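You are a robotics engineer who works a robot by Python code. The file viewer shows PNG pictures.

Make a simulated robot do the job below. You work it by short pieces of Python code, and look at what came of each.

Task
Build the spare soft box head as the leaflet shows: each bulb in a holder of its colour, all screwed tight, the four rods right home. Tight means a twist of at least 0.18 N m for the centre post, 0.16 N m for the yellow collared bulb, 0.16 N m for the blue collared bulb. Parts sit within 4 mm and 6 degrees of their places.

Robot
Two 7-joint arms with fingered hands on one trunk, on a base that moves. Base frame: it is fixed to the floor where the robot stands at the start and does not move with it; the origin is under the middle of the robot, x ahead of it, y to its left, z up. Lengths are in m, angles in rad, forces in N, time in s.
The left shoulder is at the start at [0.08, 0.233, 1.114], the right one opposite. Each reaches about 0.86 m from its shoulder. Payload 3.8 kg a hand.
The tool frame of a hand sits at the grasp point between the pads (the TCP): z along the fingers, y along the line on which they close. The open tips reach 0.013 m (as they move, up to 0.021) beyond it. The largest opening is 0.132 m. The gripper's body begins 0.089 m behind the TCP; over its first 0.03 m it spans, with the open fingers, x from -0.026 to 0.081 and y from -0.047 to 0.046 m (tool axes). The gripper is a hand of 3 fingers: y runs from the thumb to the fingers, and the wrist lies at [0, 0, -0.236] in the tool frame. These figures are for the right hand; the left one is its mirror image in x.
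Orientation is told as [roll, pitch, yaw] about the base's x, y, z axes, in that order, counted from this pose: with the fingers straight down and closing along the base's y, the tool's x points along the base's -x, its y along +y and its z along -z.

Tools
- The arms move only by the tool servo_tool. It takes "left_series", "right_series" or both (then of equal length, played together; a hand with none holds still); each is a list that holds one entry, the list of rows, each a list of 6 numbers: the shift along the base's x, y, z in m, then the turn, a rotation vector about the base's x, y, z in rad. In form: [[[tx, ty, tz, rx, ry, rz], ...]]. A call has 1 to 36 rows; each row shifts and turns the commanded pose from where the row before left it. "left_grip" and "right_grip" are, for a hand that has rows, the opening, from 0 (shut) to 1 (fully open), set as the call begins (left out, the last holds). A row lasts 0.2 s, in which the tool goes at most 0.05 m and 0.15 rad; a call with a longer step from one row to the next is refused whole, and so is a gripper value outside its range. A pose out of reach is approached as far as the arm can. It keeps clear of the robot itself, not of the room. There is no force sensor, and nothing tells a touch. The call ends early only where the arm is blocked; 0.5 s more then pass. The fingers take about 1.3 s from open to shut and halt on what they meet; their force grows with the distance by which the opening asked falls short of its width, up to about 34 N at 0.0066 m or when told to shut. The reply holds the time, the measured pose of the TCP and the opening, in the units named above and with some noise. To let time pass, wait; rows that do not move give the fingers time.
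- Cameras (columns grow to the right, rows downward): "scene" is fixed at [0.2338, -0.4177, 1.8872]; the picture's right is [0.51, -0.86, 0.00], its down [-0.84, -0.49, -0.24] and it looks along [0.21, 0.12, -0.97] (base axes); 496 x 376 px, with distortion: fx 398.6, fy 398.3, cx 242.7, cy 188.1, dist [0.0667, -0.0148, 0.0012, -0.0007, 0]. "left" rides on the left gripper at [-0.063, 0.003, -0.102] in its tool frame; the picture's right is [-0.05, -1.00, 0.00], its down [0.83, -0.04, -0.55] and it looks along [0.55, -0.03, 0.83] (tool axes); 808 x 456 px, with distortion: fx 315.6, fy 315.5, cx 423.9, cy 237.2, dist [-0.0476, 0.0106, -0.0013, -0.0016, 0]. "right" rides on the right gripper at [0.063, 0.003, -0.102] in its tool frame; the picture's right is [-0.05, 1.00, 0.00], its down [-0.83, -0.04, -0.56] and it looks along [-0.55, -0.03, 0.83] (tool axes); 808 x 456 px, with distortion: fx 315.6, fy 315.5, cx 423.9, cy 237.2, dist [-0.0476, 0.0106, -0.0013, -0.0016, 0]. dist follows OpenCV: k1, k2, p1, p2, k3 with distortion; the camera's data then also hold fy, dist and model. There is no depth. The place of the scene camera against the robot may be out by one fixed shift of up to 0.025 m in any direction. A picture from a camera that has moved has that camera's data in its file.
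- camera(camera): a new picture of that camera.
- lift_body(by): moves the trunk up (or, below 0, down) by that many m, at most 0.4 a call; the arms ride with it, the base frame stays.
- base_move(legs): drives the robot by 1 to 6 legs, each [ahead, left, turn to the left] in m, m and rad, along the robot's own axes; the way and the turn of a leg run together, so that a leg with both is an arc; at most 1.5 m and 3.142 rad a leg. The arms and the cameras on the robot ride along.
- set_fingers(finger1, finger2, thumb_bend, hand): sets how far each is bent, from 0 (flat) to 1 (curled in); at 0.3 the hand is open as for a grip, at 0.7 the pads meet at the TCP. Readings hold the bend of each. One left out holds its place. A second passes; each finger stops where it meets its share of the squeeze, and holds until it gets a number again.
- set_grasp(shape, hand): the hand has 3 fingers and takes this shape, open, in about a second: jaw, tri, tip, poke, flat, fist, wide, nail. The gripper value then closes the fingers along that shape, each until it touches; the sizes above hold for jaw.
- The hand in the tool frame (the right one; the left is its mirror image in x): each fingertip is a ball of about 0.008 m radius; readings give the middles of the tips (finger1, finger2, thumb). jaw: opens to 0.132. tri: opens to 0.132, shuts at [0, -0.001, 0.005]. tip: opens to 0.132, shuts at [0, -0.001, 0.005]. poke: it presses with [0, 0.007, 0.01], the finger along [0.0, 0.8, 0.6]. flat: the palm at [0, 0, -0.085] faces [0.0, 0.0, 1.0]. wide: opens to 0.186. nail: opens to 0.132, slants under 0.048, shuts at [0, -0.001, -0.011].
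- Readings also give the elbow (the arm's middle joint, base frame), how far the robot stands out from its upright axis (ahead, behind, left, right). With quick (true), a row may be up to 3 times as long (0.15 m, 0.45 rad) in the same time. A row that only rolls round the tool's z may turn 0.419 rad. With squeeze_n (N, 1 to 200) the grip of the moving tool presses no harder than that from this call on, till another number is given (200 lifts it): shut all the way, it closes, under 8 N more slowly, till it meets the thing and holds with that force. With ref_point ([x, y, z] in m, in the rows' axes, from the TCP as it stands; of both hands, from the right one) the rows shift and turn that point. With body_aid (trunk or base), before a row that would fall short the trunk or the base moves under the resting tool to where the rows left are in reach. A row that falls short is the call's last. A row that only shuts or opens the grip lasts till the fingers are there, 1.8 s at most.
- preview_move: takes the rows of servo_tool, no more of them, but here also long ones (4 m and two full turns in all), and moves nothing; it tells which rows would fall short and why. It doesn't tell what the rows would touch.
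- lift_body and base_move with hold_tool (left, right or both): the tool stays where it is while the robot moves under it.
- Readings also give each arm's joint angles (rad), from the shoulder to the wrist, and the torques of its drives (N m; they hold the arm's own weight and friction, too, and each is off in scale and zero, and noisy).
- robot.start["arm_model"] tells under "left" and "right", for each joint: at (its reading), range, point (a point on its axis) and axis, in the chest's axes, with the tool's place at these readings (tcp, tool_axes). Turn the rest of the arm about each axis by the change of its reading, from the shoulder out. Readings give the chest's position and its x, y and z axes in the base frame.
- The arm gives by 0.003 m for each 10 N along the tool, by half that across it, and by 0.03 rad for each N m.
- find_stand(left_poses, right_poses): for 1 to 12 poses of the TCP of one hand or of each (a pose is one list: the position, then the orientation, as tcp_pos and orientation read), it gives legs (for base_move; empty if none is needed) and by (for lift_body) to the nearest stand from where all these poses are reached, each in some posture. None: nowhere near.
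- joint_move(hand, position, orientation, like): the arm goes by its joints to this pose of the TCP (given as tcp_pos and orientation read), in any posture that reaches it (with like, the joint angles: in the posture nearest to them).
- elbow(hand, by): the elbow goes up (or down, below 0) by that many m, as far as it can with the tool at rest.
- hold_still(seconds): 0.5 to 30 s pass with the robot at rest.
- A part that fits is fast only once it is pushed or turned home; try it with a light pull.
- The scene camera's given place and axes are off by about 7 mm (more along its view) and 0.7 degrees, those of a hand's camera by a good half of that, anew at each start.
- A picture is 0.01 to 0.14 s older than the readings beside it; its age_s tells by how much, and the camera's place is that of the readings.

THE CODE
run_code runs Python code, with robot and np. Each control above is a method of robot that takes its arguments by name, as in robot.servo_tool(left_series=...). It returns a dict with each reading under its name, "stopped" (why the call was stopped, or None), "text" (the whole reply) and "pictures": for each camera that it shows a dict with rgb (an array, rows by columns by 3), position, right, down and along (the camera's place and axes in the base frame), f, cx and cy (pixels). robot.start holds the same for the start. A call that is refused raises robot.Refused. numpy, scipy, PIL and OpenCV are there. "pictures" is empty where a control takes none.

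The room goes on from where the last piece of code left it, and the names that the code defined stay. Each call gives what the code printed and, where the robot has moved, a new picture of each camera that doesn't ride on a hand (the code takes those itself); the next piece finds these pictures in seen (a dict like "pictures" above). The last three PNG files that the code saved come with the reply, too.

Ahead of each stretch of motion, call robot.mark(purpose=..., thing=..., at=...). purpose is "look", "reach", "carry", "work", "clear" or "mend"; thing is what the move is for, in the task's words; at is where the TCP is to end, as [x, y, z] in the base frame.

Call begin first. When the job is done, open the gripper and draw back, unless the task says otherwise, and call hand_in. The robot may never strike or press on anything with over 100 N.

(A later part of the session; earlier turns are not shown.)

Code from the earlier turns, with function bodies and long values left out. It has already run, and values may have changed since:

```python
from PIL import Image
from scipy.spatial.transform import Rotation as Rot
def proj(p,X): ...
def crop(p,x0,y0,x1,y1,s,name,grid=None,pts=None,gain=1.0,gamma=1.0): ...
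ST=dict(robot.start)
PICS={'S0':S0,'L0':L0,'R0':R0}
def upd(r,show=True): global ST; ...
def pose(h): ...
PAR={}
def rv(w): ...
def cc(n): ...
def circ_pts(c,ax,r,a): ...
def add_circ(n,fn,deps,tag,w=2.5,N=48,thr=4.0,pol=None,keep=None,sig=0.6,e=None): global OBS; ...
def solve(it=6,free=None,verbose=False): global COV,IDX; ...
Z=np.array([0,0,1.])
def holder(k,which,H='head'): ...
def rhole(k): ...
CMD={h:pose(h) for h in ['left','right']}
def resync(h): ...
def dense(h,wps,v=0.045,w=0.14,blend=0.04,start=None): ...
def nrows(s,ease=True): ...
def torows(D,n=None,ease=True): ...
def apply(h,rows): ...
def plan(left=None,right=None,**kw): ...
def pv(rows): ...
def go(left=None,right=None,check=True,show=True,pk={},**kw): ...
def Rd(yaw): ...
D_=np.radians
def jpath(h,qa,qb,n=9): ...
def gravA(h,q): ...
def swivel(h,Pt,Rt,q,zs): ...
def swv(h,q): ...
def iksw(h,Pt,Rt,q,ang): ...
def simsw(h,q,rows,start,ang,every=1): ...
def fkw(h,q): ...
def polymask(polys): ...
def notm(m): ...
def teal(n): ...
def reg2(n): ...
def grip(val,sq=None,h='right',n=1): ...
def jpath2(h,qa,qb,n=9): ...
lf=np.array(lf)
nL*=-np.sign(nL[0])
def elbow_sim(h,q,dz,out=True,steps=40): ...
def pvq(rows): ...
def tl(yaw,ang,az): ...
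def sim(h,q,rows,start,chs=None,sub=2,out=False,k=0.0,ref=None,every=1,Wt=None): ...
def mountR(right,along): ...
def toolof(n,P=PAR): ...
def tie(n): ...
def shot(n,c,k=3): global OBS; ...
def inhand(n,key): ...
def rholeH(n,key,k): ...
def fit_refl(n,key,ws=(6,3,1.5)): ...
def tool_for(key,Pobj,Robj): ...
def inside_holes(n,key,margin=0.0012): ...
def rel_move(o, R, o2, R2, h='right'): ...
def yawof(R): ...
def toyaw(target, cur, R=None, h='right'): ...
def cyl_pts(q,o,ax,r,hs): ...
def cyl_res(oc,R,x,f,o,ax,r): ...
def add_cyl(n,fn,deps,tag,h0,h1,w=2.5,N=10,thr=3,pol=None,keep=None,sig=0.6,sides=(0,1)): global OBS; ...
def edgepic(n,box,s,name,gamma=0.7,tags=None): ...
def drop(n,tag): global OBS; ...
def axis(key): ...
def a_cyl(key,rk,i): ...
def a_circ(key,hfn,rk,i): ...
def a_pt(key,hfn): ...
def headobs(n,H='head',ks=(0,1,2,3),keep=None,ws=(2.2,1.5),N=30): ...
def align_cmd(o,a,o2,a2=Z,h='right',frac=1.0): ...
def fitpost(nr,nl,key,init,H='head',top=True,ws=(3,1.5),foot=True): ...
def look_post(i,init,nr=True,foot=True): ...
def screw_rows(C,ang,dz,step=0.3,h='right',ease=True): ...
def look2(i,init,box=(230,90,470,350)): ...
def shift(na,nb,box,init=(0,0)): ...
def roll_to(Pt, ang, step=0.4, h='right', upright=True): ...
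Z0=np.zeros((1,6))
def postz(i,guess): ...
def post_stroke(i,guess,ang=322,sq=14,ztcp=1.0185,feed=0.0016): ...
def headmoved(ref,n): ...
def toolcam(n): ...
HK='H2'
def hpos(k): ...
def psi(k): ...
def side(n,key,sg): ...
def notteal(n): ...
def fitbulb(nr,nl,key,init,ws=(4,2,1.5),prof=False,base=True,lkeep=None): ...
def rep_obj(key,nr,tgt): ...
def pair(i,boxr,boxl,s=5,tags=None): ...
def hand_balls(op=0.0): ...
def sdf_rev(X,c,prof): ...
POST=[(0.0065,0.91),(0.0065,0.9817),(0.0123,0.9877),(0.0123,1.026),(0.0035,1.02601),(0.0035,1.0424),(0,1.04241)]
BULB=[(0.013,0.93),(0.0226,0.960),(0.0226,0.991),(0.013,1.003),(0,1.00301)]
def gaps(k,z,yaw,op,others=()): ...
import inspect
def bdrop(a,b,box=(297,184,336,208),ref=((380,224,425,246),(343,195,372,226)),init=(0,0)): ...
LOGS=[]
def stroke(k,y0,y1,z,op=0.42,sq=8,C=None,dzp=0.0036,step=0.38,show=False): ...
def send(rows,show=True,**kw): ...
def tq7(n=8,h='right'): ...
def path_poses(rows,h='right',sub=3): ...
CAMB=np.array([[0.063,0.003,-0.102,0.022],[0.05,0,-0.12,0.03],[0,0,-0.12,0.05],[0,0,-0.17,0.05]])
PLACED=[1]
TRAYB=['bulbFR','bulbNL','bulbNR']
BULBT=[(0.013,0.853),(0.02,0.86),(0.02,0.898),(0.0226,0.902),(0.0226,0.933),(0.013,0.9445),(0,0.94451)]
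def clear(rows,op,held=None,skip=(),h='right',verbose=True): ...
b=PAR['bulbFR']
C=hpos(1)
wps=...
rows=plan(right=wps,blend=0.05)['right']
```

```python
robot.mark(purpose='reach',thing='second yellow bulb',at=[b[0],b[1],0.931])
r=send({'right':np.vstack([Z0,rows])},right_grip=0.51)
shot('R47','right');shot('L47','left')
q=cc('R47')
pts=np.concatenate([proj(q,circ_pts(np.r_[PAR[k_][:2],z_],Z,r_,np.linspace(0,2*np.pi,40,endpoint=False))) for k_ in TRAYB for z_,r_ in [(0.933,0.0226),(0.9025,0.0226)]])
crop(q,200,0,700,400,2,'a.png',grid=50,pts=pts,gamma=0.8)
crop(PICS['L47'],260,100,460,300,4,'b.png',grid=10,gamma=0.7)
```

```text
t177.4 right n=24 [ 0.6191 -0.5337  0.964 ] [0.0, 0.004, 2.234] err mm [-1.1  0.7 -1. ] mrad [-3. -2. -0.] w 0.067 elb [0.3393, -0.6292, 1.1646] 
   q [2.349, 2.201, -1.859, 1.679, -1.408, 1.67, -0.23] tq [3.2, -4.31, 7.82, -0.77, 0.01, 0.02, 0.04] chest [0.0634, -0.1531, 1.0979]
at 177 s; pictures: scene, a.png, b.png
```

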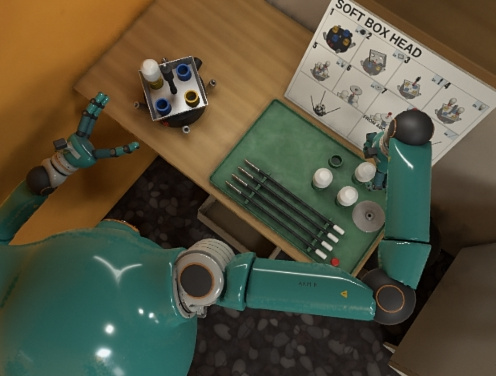

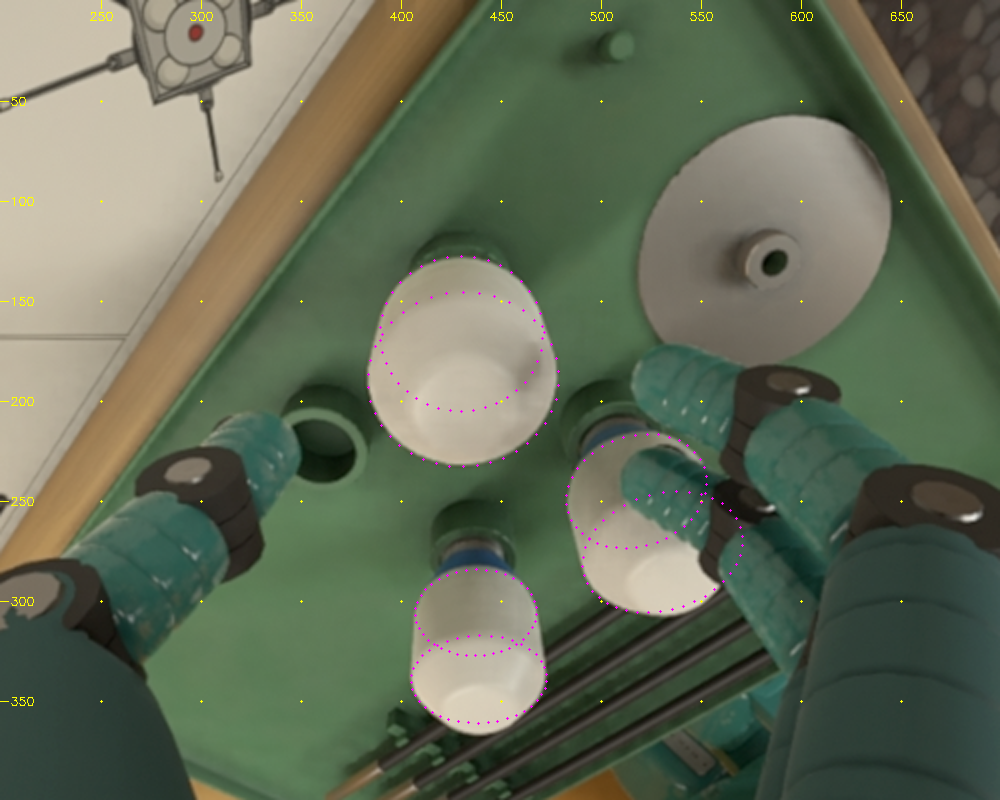

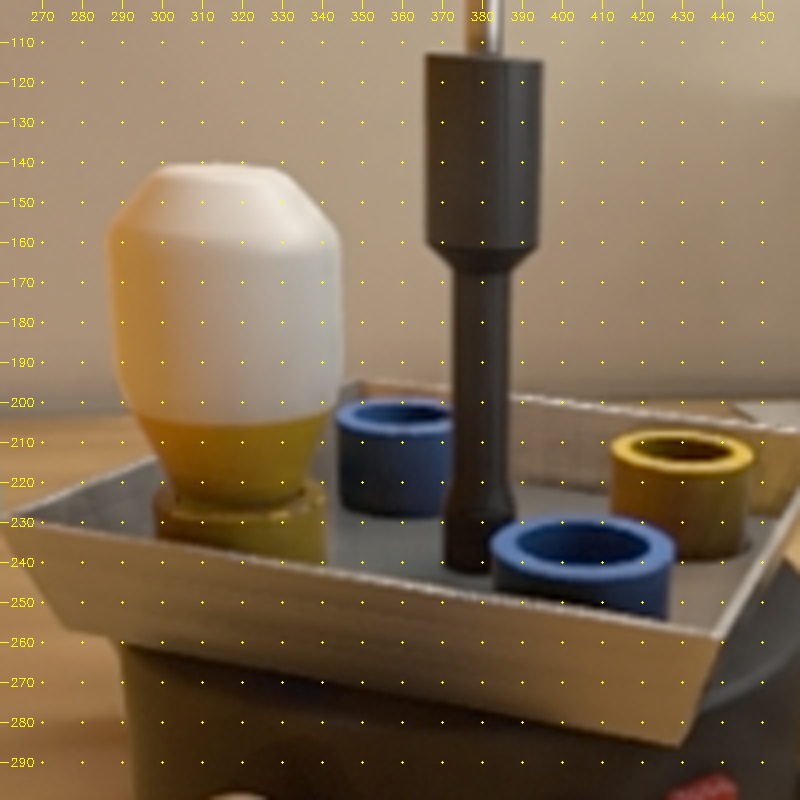

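```python
r=go(right=[((b[0]+0.0003,b[1],0.931),None,0.018)],check=False)
grip(0,12)
shot('R48','right')
TRAYB.remove('bulbFR')
HELDB=np.array([[0,0,0.076-h_,r_] for h_,r_ in [(0.012,0.0126),(0.022,0.013),(0.04,0.02),(0.055,0.0226),(0.068,0.0226)]])
C=hpos(3)
wps=[((b[0]+0.0003,b[1],0.961),None,0.012),((b[0],b[1],1.06),None,0.04),((C[0],C[1]-0.03,1.065),Rd(D_(150))),((C[0],C[1],1.04),None,0.025),((C[0],C[1],1.022),None,0.012)]
rows=plan(right=wps,blend=0.04)['right'];print(len(rows))
clear(rows,0.0,HELDB);pv({'right':rows})
crop(PICS['R48'],200,0,700,400,2,'a.png',grid=50,gamma=0.8)
```

```text
t178.4 right n=3 [ 0.62   -0.5342  0.9303] [-0.002, 0.004, 2.234] err mm [-0.5  0.2 -0.7] mrad [-2. -4. -0.] w 0.067 elb [0.3381, -0.6319, 1.1678] 
   q [2.3, 2.204, -1.927, 1.703, -1.407, 1.552, -0.232] tq [2.82, -3.86, 7.71, -0.68, -0.04, -0.04, -0.07] chest [0.0634, -0.1531, 1.0979]
t180.3 right n=1 [ 0.62   -0.5343  0.9303] [-0.002, 0.004, 2.234] err mm [-0.5  0.1 -0.7] mrad [-2. -4. -0.] w 0.0386 elb [0.3378, -0.6322, 1.1654] 
   q [2.3, 2.204, -1.927, 1.703, -1.407, 1.552, -0.232] tq [3.01, -4.18, 7.75, -0.59, -0.02, 0.02, 0.02] chest [0.0634, -0.1531, 1.0979]
   tips [[0.0122, 0.028, 0.0046], [-0.0121, 0.0263, 0.005], [-0.0001, -0.027, 0.0033]] [0.58, 0.59, 0.59]
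19
{'post': (np.float64(12.1), 18.7), 'b1': (np.float64(62.5), 18.7), 'bulbNL': (np.float64(56.4), 7.0), 'bulbNR': (np.float64(16.4), 0.0), 'leaflet': (np.float64(69.4), 0.0)}
preview 19 rows: every row is in reach
at 180 s; pictures: scene, a.png
```

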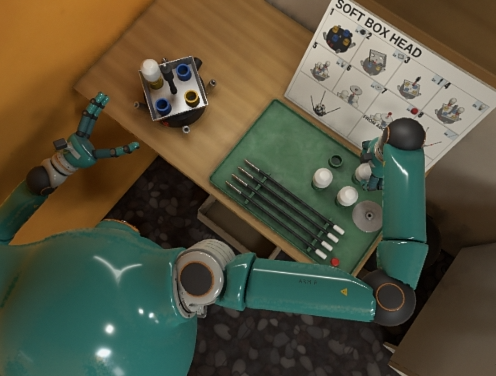

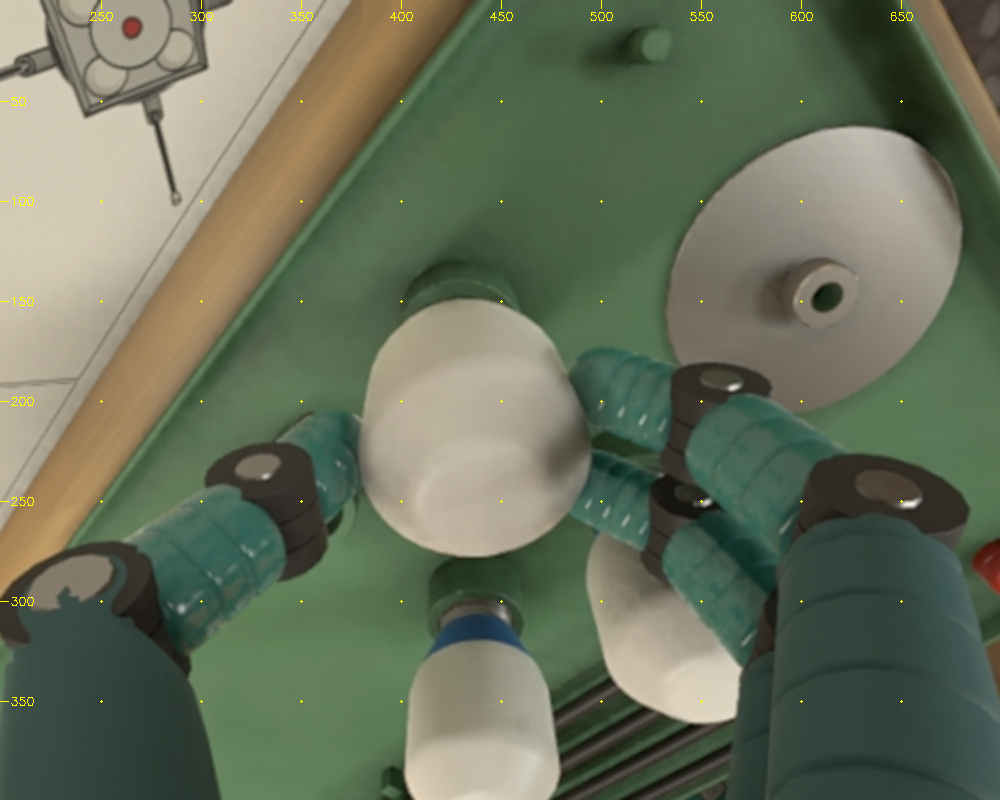

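```python
robot.mark(purpose='carry',thing='second yellow bulb',at=[C[0],C[1],0.996])
r=send({'right':rows})
shot('R49','right');shot('L49','left')
P_,T=pose('right');init=np.r_[P_+T@np.array([0,0.001,0.076]),0,0]
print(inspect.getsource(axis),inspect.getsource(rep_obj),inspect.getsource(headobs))
Image.fromarray(np.vstack([PICS['R49']['rgb'],PICS['L49']['rgb']])).save('a.png')
```

```text
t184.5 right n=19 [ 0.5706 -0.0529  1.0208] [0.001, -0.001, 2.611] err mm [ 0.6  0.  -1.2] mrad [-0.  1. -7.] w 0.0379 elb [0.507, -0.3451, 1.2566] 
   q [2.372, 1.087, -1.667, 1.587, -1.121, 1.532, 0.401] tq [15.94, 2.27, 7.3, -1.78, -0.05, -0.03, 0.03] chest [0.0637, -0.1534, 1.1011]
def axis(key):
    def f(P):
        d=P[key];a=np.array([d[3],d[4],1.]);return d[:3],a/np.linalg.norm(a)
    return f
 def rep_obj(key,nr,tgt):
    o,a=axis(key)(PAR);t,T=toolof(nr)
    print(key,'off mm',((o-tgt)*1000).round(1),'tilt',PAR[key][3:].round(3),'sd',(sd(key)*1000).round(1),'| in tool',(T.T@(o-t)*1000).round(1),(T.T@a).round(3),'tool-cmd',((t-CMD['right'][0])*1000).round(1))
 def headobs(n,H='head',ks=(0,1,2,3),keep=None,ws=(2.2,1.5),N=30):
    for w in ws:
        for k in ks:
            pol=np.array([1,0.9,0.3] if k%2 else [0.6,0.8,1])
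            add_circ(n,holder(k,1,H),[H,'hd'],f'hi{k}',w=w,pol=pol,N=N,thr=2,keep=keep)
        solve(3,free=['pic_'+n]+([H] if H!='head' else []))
at 185 s; pictures: scene, a.png
```

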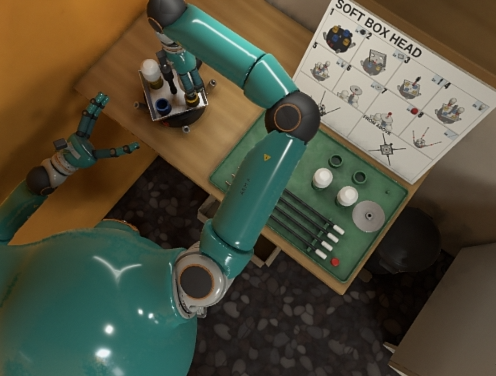

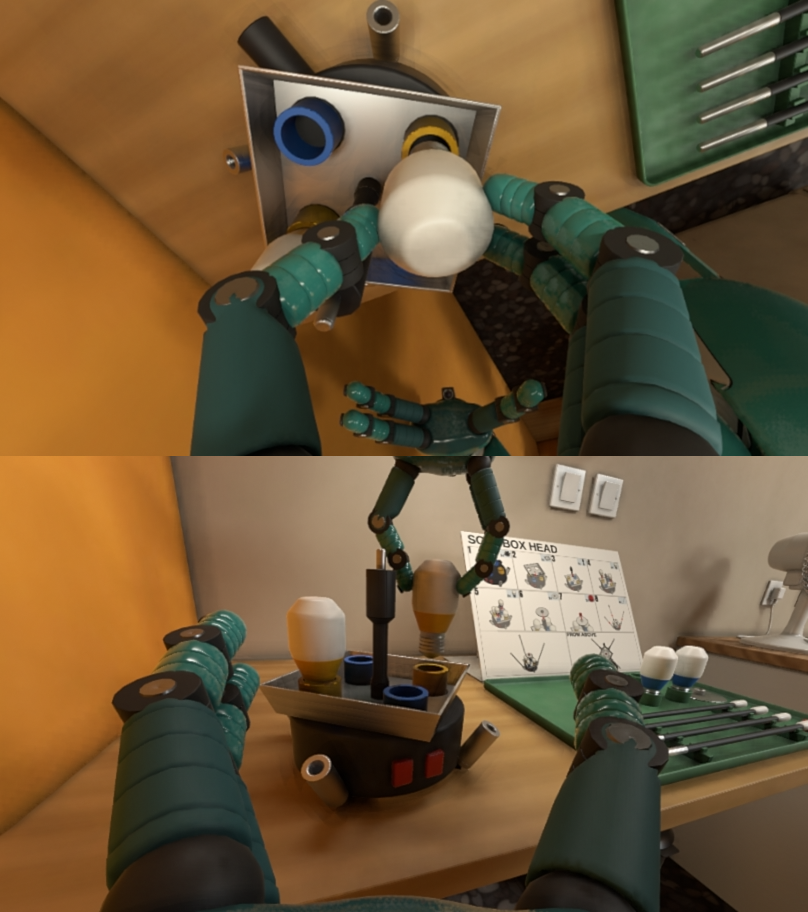

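```python
def headobs2(n,ks,keep=None,ws=(2.2,1.5),N=30):
    for w in ws:
        for k in ks:
            pol=np.array([1,0.9,0.3] if k%2 else [0.6,0.8,1])
            add_circ(n,holder(k,1,HK),[HK,'hd'],f'hi{k}',w=w,pol=pol,N=N,thr=2,keep=keep)
        solve(3,free=['pic_'+n])
kr=notteal('R49')
headobs2('R49',(0,3),keep=lambda uv,X:kr(uv,X)&((uv[:,0]<380)|(uv[:,1]<143)))
headobs2('L49',(0,2,3))
print(PAR['pic_R49'],PAR['pic_L49'])
fitbulb('R49','L49','b49',init)
rep_obj('b49','R49',hpos(3))
pair(49,(370,100,500,290),(390,90,480,240),5)
```

```text
[ 1.03290872e-03  8.16915589e-05  1.26670762e-04 -4.86662359e-04
  1.10696217e-03  4.21592239e-04] [ 1.83953187e-04 -4.56843677e-05 -7.29503842e-04  2.25602614e-03
 -4.96540210e-04  4.56209591e-04]
b49 off mm [ 1.9 -0.2 11. ] tilt [-0.011 -0.018] sd [0.2 0.2 0.1 3.9 3.8] | in tool [ 1.4 -0.5 75. ] [-0.001  0.021 -1.   ] tool-cmd [ 0.5  0.  -0.4]
at 185 s; pictures: a.png
```

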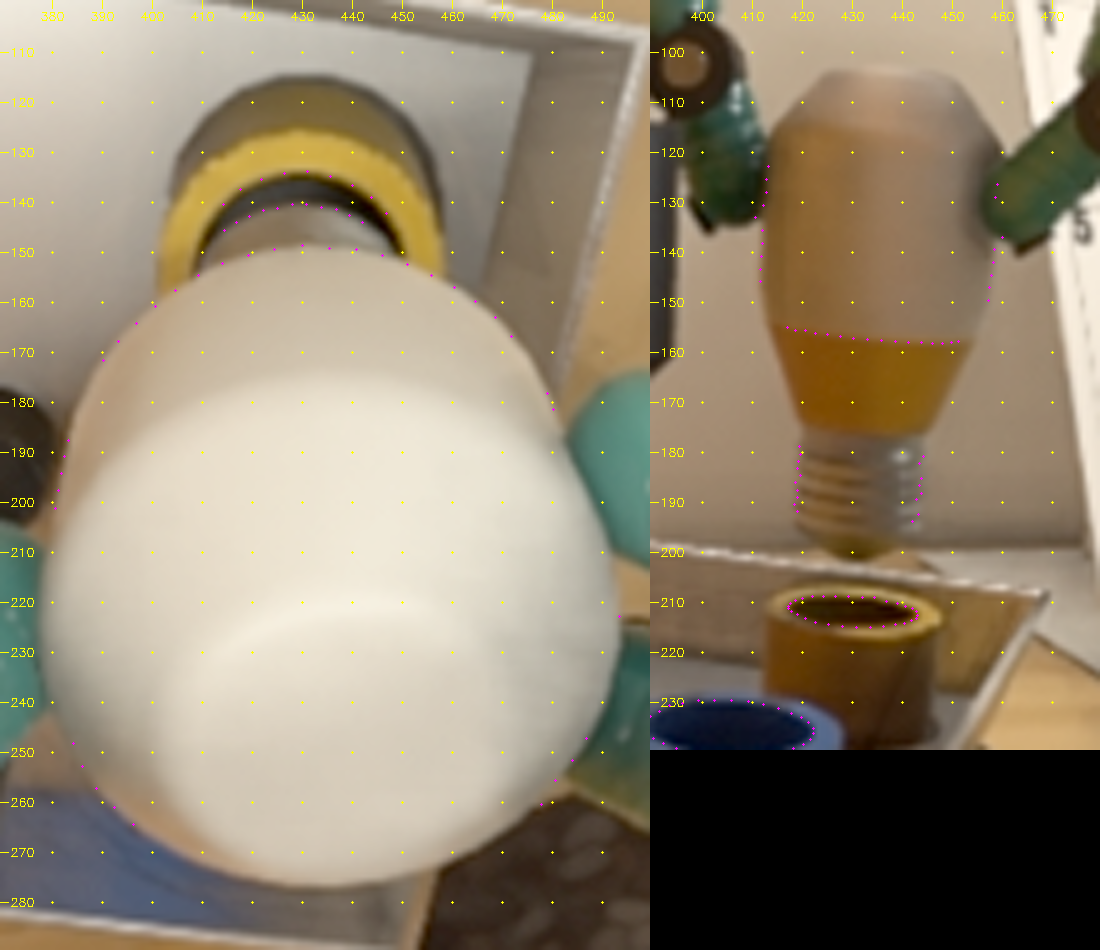

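```python
def insert_bulb(key,k,pre=0.002,frac=0.8):
    o,a=axis(key)(PAR);C=hpos(k)
    P1,T1=align_cmd(o,a,C+Z*0.004,frac=frac)
    P2=P1-Z*(0.004+0.016+pre)
    rows=plan(right=[(P1,T1,0.008),(P2,None,0.007)],blend=0.002)['right']
    clear(rows,0.0);return rows
rows=insert_bulb('b49',3)
r=send({'right':rows})
shot('R50','right');shot('L50','left')
print(bdrop('L49','L50',box=(416,150,452,172),ref=((380,224,425,246),(343,195,372,226)),init=(-2,25)))
a1=crop(PICS['R50'],370,100,500,290,4,None,grid=10,gamma=0.7);a2=crop(PICS['L50'],370,90,500,280,4,None,grid=10,gamma=0.7)
Image.fromarray(np.hstack([a1,a2])).save('a.png')
```

```text
{'post': (np.float64(5.6), 5.7), 'b1': (np.float64(50.1), 5.7), 'bulbNL': (np.float64(332.7), 5.7), 'bulbNR': (np.float64(405.5), 5.7)}
t186.2 right n=6 [ 0.5686 -0.0516  0.9948] [0.012, 0.002, 2.61] err mm [-0.2 -0.   1.8] mrad [ 3. -4. -8.] w 0.038 elb [0.5103, -0.3405, 1.2446] 
   q [2.332, 1.077, -1.676, 1.609, -1.148, 1.494, 0.421] tq [12.98, 1.0, 5.16, -0.61, 0.6, 0.09, -0.01] chest [0.0634, -0.1535, 1.1012]
bulb [-1.79 27.64] ref [-0.215  0.115] rel px [-1.58 27.52]
[-1.575 27.525]
at 186 s; pictures: scene, a.png
```

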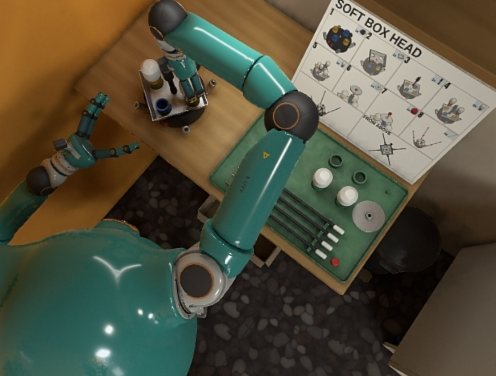

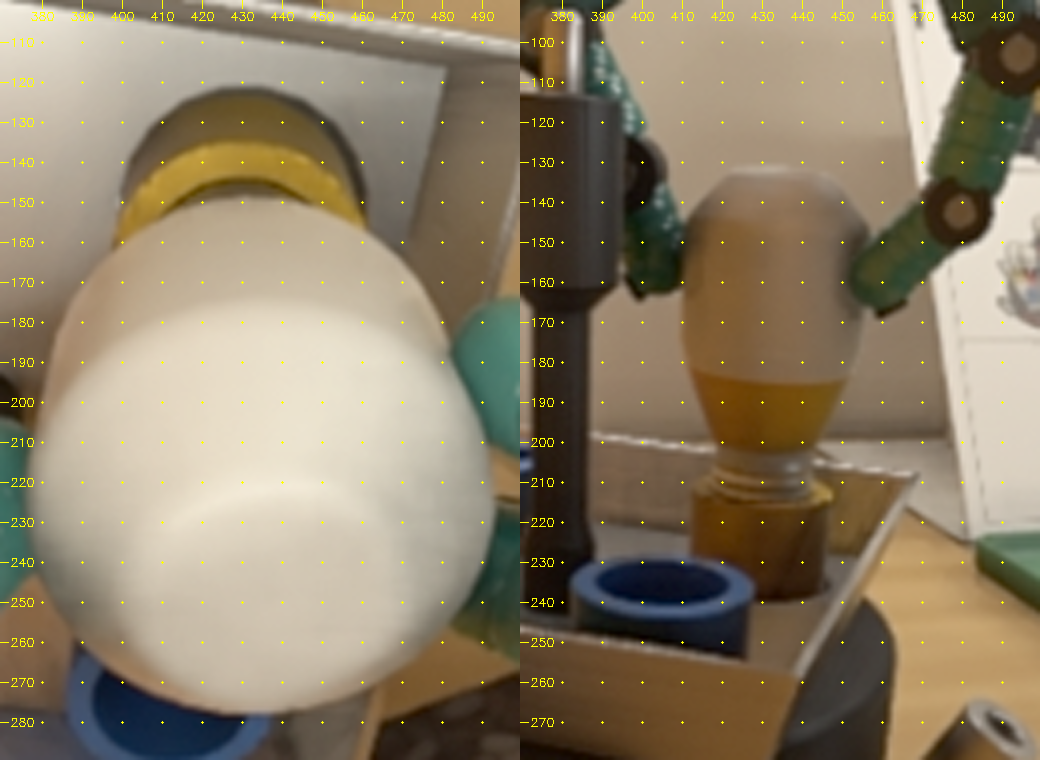

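```python
C=hpos(3)
robot.mark(purpose='work',thing='second yellow bulb',at=[C[0],C[1],0.988])
rows=screw_rows(C,D_(-102),-0.0005,step=0.35)
res=clear(rows,0.0)
if res['post'][0]>0.002 and pv({'right':rows}):
    r=send({'right':rows})
    shot('L51','left')
    BX3=(418,177,446,200);REF=((380,224,425,246),(343,195,372,226))
    bdrop('L50','L51',box=BX3,init=(0,1))
    crop(PICS['L51'],370,90,500,280,4,'a.png',grid=10,gamma=0.7)
```

```text
{'post': (np.float64(2.3), 6.7), 'b1': (np.float64(42.8), 6.7), 'bulbNL': (np.float64(330.9), 3.7), 'bulbNR': (np.float64(398.6), 4.0)}
preview 7 rows: every row is in reach
t188.0 right n=7 [ 0.5713 -0.0523  0.9935] [0.014, 0.002, 0.835] err mm [-0.3 -0.4  1. ] mrad [-3. -0. -3.] w 0.038 elb [0.4918, -0.3388, 1.2799] 
   q [2.489, 1.061, -1.925, 1.607, -1.018, 1.356, 2.114] tq [14.02, -0.57, 5.68, -1.71, 0.67, -0.55, 0.07] chest [0.0635, -0.1538, 1.1008]
bulb [-0.09  0.98] ref [-0.015 -0.32 ] rel px [-0.08  1.3 ]
at 188 s; pictures: scene, a.png
```

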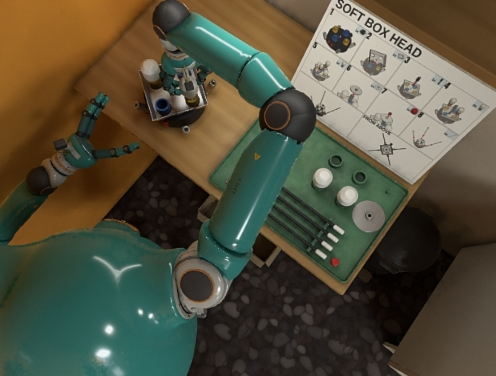

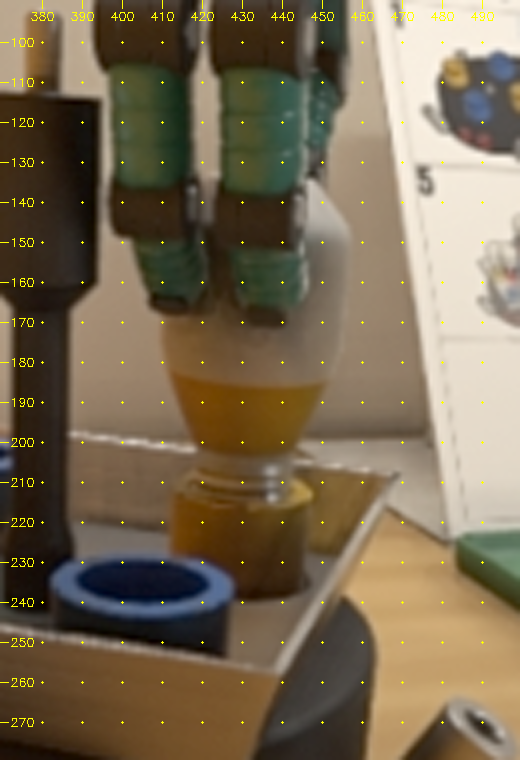

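```python
idx=52;last='L51';tot=1.3
def strokes(k,y0,y1,zs,box,op=0.42,ref=REF,dmin=0.4):
    global idx,last,tot
    for z in zs:
        t=stroke(k,y0,y1,z,op=op)
        n=f'L{idx}';idx+=1;shot(n,'left');bx=(box[0],int(box[1]+tot),box[2],int(box[3]+tot))
        d=bdrop(last,n,box=bx,ref=ref,init=(0,1));last=n;tot+=d[1]
        if t>0.16 or d[1]<dmin: print('stop: torque',t,'drop',d[1]);break
    print('total px',tot)
strokes(3,153,47,[0.9945-0.00065*i for i in range(5)],BX3)
crop(PICS[last],370,90,500,280,4,'a.png',grid=10,gamma=0.7)
```

```text
t 193.5 P [ 0.5712 -0.0538  0.9932] err [ 1.2 -0.9 -0.2] mrad [-1.  1. -4.] w 0.0385 J7 free -0.03 J7 0.1 tq [16.35, 1.55, 6.59, -1.83, 0.3, -0.22] q [2.482, 1.061, -1.911, 1.623, -1.038, 1.361, 2.155]
bulb [-0.    1.46] ref [-0.025  0.6  ] rel px [0.02 0.86]
t 198.7 P [ 0.5696 -0.0519  0.9928] err [-0.4  1.   0. ] mrad [ 5. -1. -3.] w 0.0386 J7 free -0.03 J7 0.03 tq [16.38, 1.93, 6.25, -2.0, -0.05, 0.54] q [2.501, 1.063, -1.936, 1.63, -1.026, 1.344, 2.149]
bulb [0.3  0.39] ref [ 0.395 -0.625] rel px [-0.1   1.02]
t 204.2 P [ 0.57   -0.0532  0.9911] err [-0.  -0.3 -1. ] mrad [-4.  1. -5.] w 0.0383 J7 free 0.03 J7 0.07 tq [16.39, 0.53, 6.45, -2.3, 0.26, 0.0] q [2.487, 1.059, -1.92, 1.623, -1.035, 1.358, 2.154]
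bulb [-0.14  1.  ] ref [-0.055  0.055] rel px [-0.09  0.94]
t 209.7 P [ 0.5706 -0.053   0.9903] err [ 0.6 -0.1 -1.2] mrad [-4.  2. -0.] w 0.0388 J7 free -0.07 J7 -0.03 tq [16.57, 1.75, 7.97, -2.34, 0.1, -0.13] q [2.484, 1.059, -1.918, 1.625, -1.037, 1.356, 2.152]
bulb [-0.23  1.37] ref [-0.02  0.27] rel px [-0.21  1.1 ]
t 215.3 P [ 0.5696 -0.0531  0.9911] err [-0.4 -0.2  0.3] mrad [-6.  1. -3.] w 0.0375 J7 free 0.07 J7 0.09 tq [15.74, -0.06, 7.12, -1.78, 0.59, -0.37] q [2.478, 1.059, -1.909, 1.623, -1.042, 1.363, 2.155]
bulb [-0.18  1.  ] ref [-0.25 -0.05] rel px [0.07 1.05]
total px 6.2700000000000005
at 215 s; pictures: scene, a.png
```

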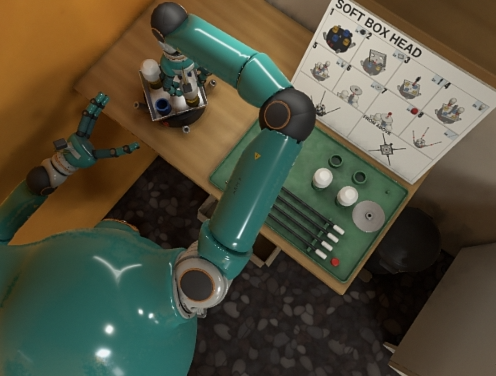

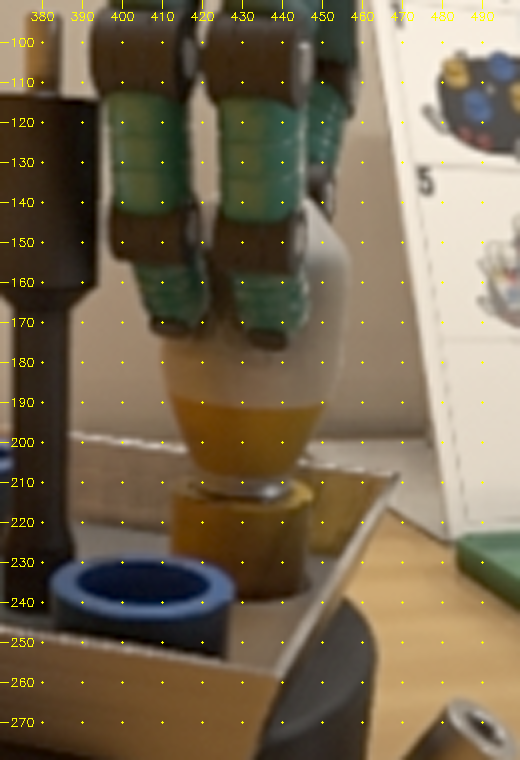

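```python
strokes(3,153,47,[0.9912-0.00065*i for i in range(6)],BX3)
crop(PICS[last],370,90,500,280,4,'a.png',grid=10,gamma=0.7)
```

```text
t 220.4 P [ 0.569  -0.0536  0.9899] err [-1.  -0.7 -0.2] mrad [-4.  1. -9.] w 0.0378 J7 free 0.06 J7 0.06 tq [15.91, 0.33, 7.0, -2.0, 0.56, -0.3] q [2.466, 1.059, -1.904, 1.625, -1.047, 1.358, 2.164]
bulb [-0.05  1.14] ref [0.04 0.04] rel px [-0.09  1.1 ]
t 225.9 P [ 0.5703 -0.0525  0.9886] err [ 0.3  0.4 -0.9] mrad [-2.  1. -9.] w 0.0386 J7 free 0.05 J7 0.1 tq [17.22, 0.22, 7.93, -1.96, 0.64, -0.32] q [2.48, 1.061, -1.913, 1.627, -1.044, 1.356, 2.162]
bulb [0.05 0.94] ref [-0.195  0.105] rel px [0.24 0.84]
t 231.1 P [ 0.5705 -0.0543  0.9896] err [ 0.5 -1.4  0.8] mrad [ 0. -1. -4.] w 0.0366 J7 free -0.01 J7 0.07 tq [16.05, 1.52, 6.95, -1.83, 0.39, -0.33] q [2.459, 1.066, -1.89, 1.63, -1.058, 1.363, 2.168]
bulb [0.25 0.6 ] ref [ 0.155 -0.45 ] rel px [0.1  1.05]
t 236.5 P [ 0.5708 -0.0529  0.9877] err [ 0.8  0.  -0.5] mrad [ 1.  0. -3.] w 0.0377 J7 free 0.06 J7 0.08 tq [16.71, 0.94, 7.67, -1.47, 1.15, 0.14] q [2.47, 1.061, -1.909, 1.632, -1.049, 1.351, 2.162]
bulb [-0.08  1.49] ref [-0.005  0.44 ] rel px [-0.08  1.05]
t 241.8 P [ 0.5697 -0.0532  0.9869] err [-0.3 -0.3 -0.6] mrad [ 2. -3.  6.] w 0.0375 J7 free 0.07 J7 0.26 tq [15.72, 1.27, 6.92, -2.27, 0.09, -0.42] q [2.443, 1.066, -1.88, 1.635, -1.068, 1.36, 2.164]
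bulb [ 0.1  -0.07] ref [ 0.17 -0.64] rel px [-0.07  0.57]
stop: torque 0.26 drop 0.5700000000000001
total px 10.875
at 242 s; pictures: scene, a.png
```

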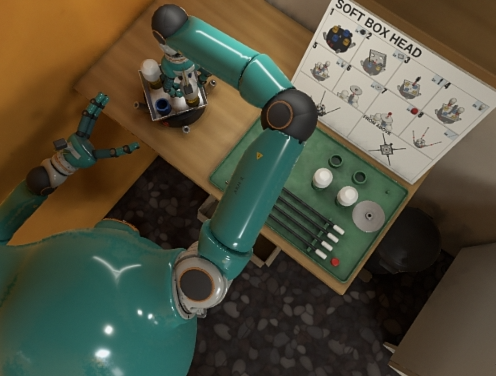

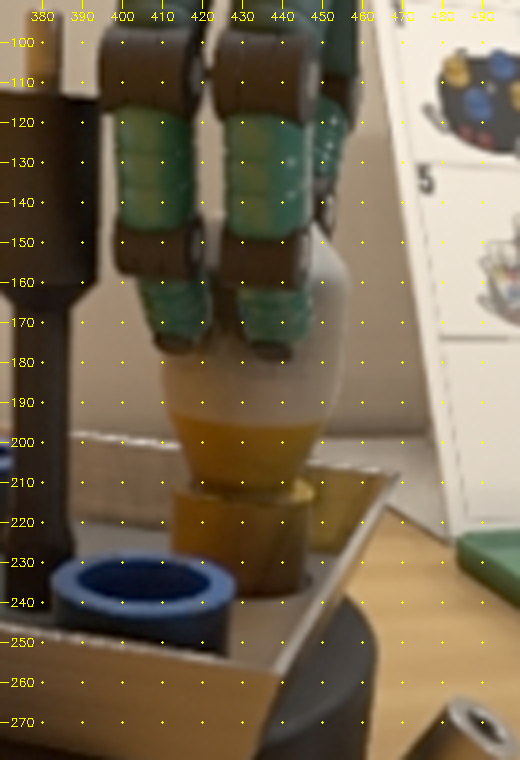

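```python
def tq7(n=4,h='right'):
    a=[];e=[]
    for i in range(n):
        r=send({h:Z0},show=False);a.append(r[h+'_joint torques']);e.append(Rot.from_matrix(pose(h)[1]@CMD[h][1].T).as_rotvec()[2]*1000)
    a=np.array(a);print('t',ST['time_s'],'tq mean',a.mean(0).round(2),'J7',a[:,6],'yaw err',np.round(e));return a.mean(0)
tq7(3)
print(np.mean([l[2] for l in LOGS]),np.std([l[2] for l in LOGS]),np.mean([l[3] for l in LOGS if l[3]<0.2]))
```

```text
t 242.8 tq mean [16.05  0.24  7.14 -2.09  0.41 -0.51  0.24] J7 [0.27 0.22 0.24] yaw err [ 1. -0.  3.]
0.015999999999999997 0.04963869458396343 0.04722222222222222
at 243 s; pictures: scene
```

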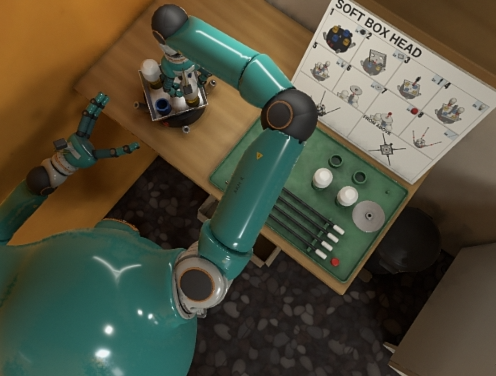

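```python
rows=np.vstack([Z0,screw_rows(hpos(3),D_(-3),0,step=0.03,ease=False)])
print(clear(rows,0.0)['post'])
r=send({'right':rows},right_grip=0,squeeze_n=11)
tq7(2)
n=f'L{idx}';idx+=1;shot(n,'left');bdrop(last,n,box=(418,187,446,210));last=n
```

```text
{'post': (np.float64(1.0), 2.7), 'b1': (np.float64(40.7), 2.7), 'bulbNL': (np.float64(343.0), 2.7), 'bulbNR': (np.float64(412.2), 0.0)}
(np.float64(0.001023615256341739), 2.6666666666666665)
t243.8 right n=3 [ 0.5693 -0.0532  0.9866] [0.0, 0.005, 0.771] err mm [-0.7 -0.3 -0.9] mrad [-3.  4.  3.] w 0.0391 elb [0.496, -0.3395, 1.2723] 
   q [2.48, 1.063, -1.918, 1.632, -1.042, 1.351, 2.203] tq [16.7, 0.81, 7.75, -2.97, -0.25, -0.91, 0.31] chest [0.0632, -0.1545, 1.0995]
t 244.4 tq mean [16.73  0.81  7.96 -3.01 -0.16 -0.8   0.24] J7 [0.27 0.22] yaw err [3. 3.]
bulb [-0.38  0.33] ref [-0.315  0.59 ] rel px [-0.06 -0.26]
at 244 s; pictures: scene
```

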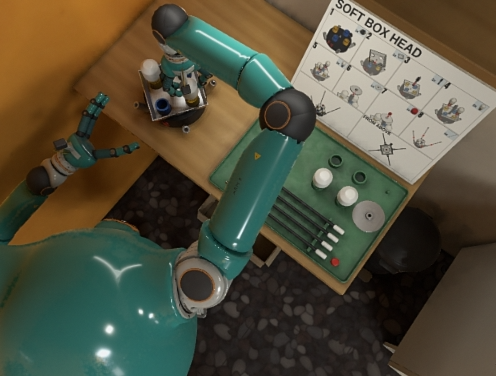

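```python
PLACED=[1,3]
b=PAR['bulbNL'];C=hpos(3)
wps=[((C[0],C[1],1.04),Rd(D_(75)),0.03),((0.565,-0.2,1.06),Rd(D_(135))),((b[0],b[1],1.03),Rd(D_(210))),((b[0],b[1],0.965),Rd(D_(218)),0.03)]
rows=plan(right=wps,blend=0.04)['right'];print(len(rows))
res=clear(rows,0.014)
if pv({'right':rows}) and min(v[0] for v in res.values())>0.0015:
    robot.mark(purpose='reach',thing='first blue bulb',at=[b[0],b[1],0.931])
    r=send({'right':np.vstack([Z0,rows])},right_grip=0.51)
    shot('R63','right');shot('L63','left')
    q=cc('R63')
    pts=np.concatenate([proj(q,circ_pts(np.r_[PAR[k_][:2],z_],Z,r_,np.linspace(0,2*np.pi,40,endpoint=False))) for k_ in TRAYB for z_,r_ in [(0.933,0.0226),(0.9025,0.0226)]])
    crop(q,200,0,700,400,2,'a.png',grid=50,pts=pts,gamma=0.8)
    crop(PICS['L63'],260,100,480,300,4,'b.png',grid=10,gamma=0.7)
```

```text
24
{'post': (np.float64(4.4), 0.0), 'b1': (np.float64(36.7), 0.0), 'b3': (np.float64(11.4), 0.0), 'bulbNL': (np.float64(24.7), 23.7), 'bulbNR': (np.float64(24.9), 23.7), 'leaflet': (np.float64(147.9), 23.7)}
preview 24 rows: every row is in reach
t250.9 right n=25 [ 0.5528 -0.4517  0.9647] [-0.002, -0.001, -2.486] err mm [ 0.1 -1.7 -0.3] mrad [ 1.  2. -8.] w 0.0666 elb [0.3248, -0.6452, 1.1596] 
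   q [2.414, 2.262, -1.847, 2.068, -1.379, 1.7, -1.443] tq [2.63, -4.81, 7.48, -0.8, 0.04, -0.05, 0.04] chest [0.0624, -0.1536, 1.101]
at 251 s; pictures: scene, a.png, b.png
```

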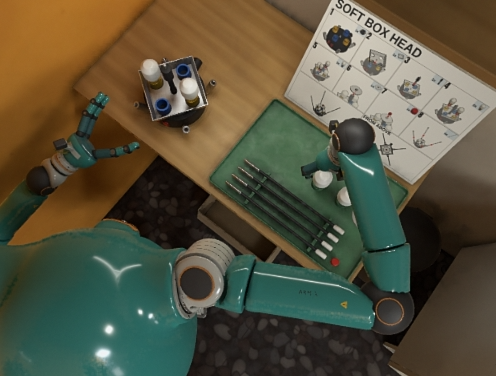

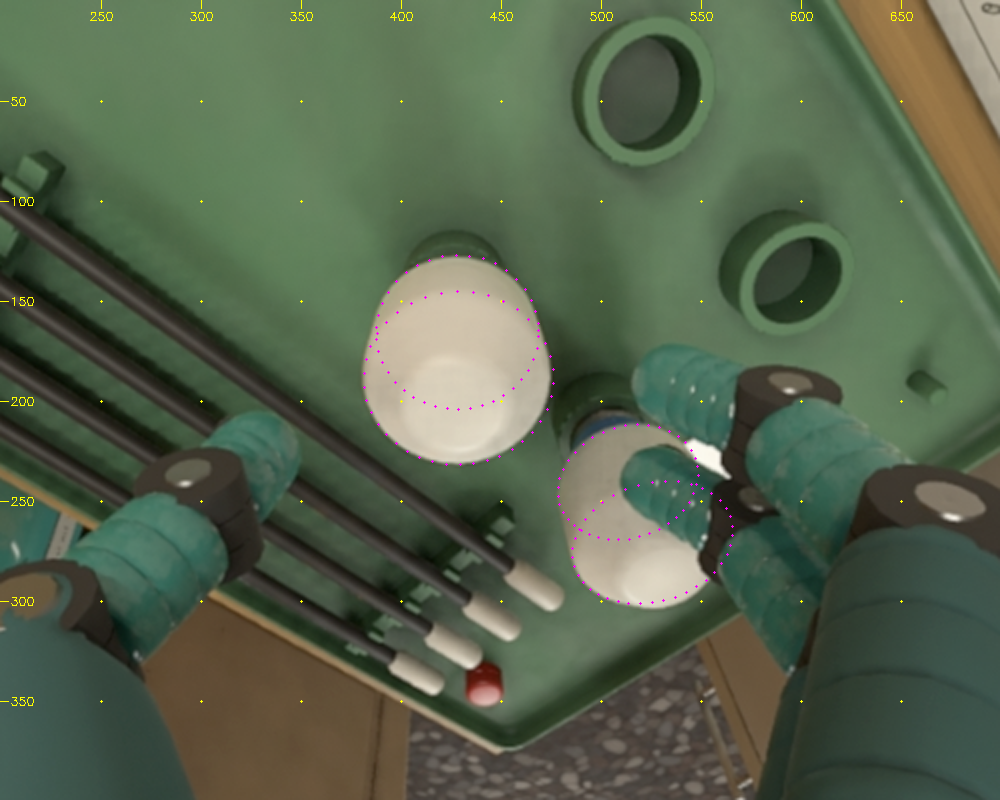

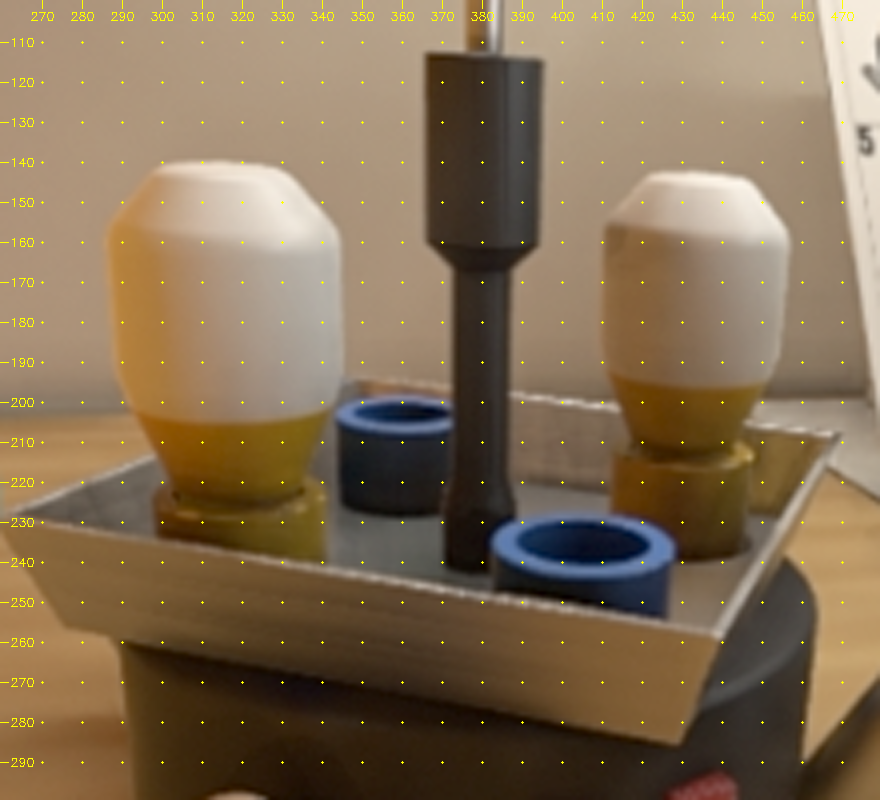

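```python
rows=plan(right=[((b[0],b[1]+0.0007,0.931),None,0.018)])['right']
res=clear(rows,0.0145)
assert res['bulbNR'][0]>0.003
r=send({'right':rows})
grip(0,12)
shot('R64','right')
TRAYB.remove('bulbNL')
C=hpos(0)
wps=[((b[0],b[1]+0.0007,0.961),None,0.012),((b[0],b[1]+0.0007,1.04),None,0.04),((C[0]+0.012,C[1]-0.13,1.075),Rd(D_(232))),((C[0]+0.008,C[1],1.075),Rd(D_(238))),((C[0],C[1],1.04),None,0.025),((C[0],C[1],1.022),None,0.012)]
rows=plan(right=wps,blend=0.03)['right'];print(len(rows))
clear(rows,0.0,HELDB);pv({'right':rows})
crop(PICS['R64'],200,0,700,400,2,'a.png',grid=50,gamma=0.8)
```

```text
{'post': (np.float64(379.6), 2.7), 'b1': (np.float64(427.4), 2.7), 'b3': (np.float64(318.8), 2.7), 'bulbNL': (np.float64(12.0), 2.7), 'bulbNR': (np.float64(11.5), 2.7), 'leaflet': (np.float64(132.5), 2.7)}
t252.0 right n=3 [ 0.5532 -0.4497  0.9317] [-0.002, -0.001, -2.488] err mm [ 0.5 -0.4  0.7] mrad [  1.   2. -10.] w 0.0666 elb [0.324, -0.6378, 1.1594] 
   q [2.36, 2.264, -1.911, 2.096, -1.419, 1.587, -1.442] tq [2.4, -3.98, 7.12, -0.41, -0.07, -0.12, -0.01] chest [0.0624, -0.1536, 1.101]
t253.8 right n=1 [ 0.5531 -0.4498  0.9314] [-0.002, -0.001, -2.488] err mm [ 0.4 -0.5  0.4] mrad [  1.   2. -10.] w 0.0389 elb [0.3222, -0.6382, 1.1562] 
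   q [2.358, 2.264, -1.913, 2.096, -1.419, 1.585, -1.442] tq [2.43, -4.47, 7.59, -0.84, 0.03, 0.01, 0.0] chest [0.0624, -0.1536, 1.101]
   tips [[0.0118, 0.0263, 0.0058], [-0.0121, 0.0276, 0.0054], [0.0, -0.0272, 0.0042]] [0.58, 0.59, 0.58]
19
{'post': (np.float64(13.1), 18.7), 'b1': (np.float64(30.5), 18.7), 'b3': (np.float64(31.1), 14.0), 'bulbNR': (np.float64(14.4), 0.0), 'leaflet': (np.float64(135.2), 0.0)}
preview 19 rows: every row is in reach
at 254 s; pictures: scene, a.png
```

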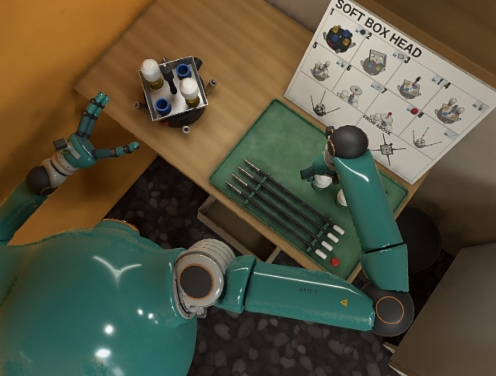

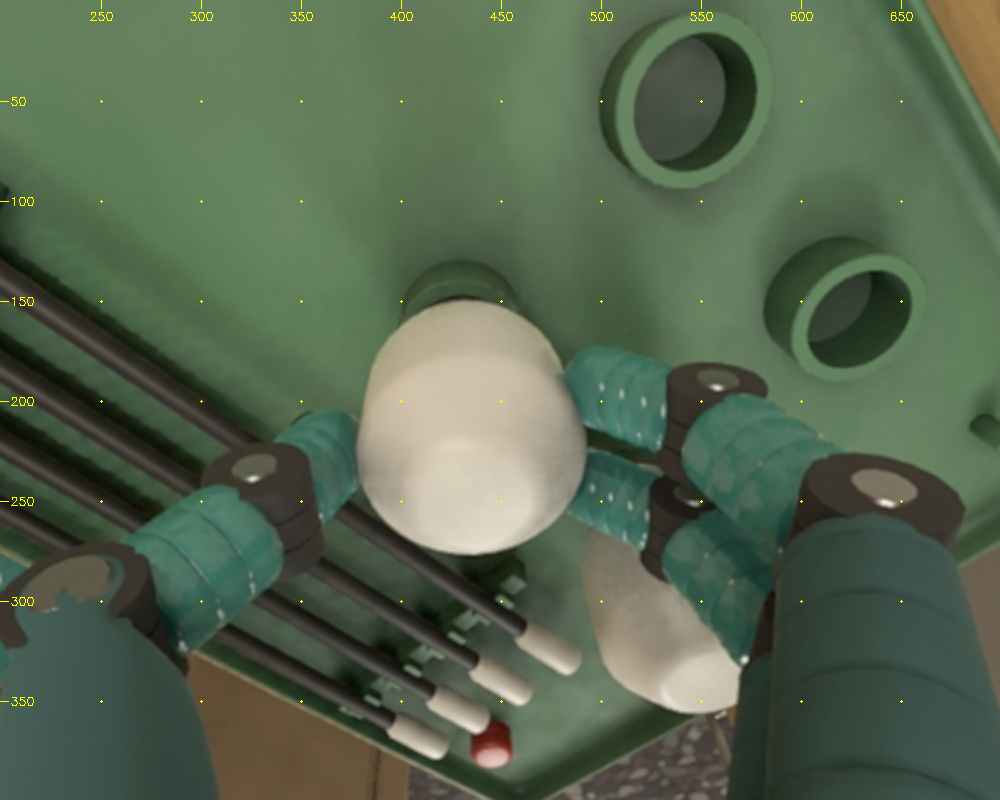

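```python
robot.mark(purpose='carry',thing='first blue bulb',at=[C[0],C[1],0.995])
r=send({'right':rows})
shot('R65','right');shot('L65','left')
P_,T=pose('right');init=np.r_[P_+T@np.array([0.0008,0.0,0.076]),0,0]
Image.fromarray(np.vstack([PICS['R65']['rgb'],PICS['L65']['rgb']])).save('b.png')
a1=crop(PICS['R65'],370,100,500,290,4,None,grid=10,gamma=0.7);a2=crop(PICS['L65'],300,70,430,260,4,None,grid=10,gamma=0.7)
Image.fromarray(np.hstack([a1,a2])).save('a.png')
```

```text
t258.1 right n=19 [0.6216 0.0045 1.0209] [0.0, -0.004, -2.136] err mm [-0.1 -0.6 -1.1] mrad [-3.  2. -7.] w 0.0383 elb [0.505, -0.2669, 1.2404] 
   q [2.321, 0.852, -1.655, 1.161, -1.133, 1.595, -1.314] tq [18.34, 2.46, 6.58, -1.87, 0.05, -0.02, -0.01] chest [0.0627, -0.1536, 1.1]
at 258 s; pictures: scene, b.png, a.png
```

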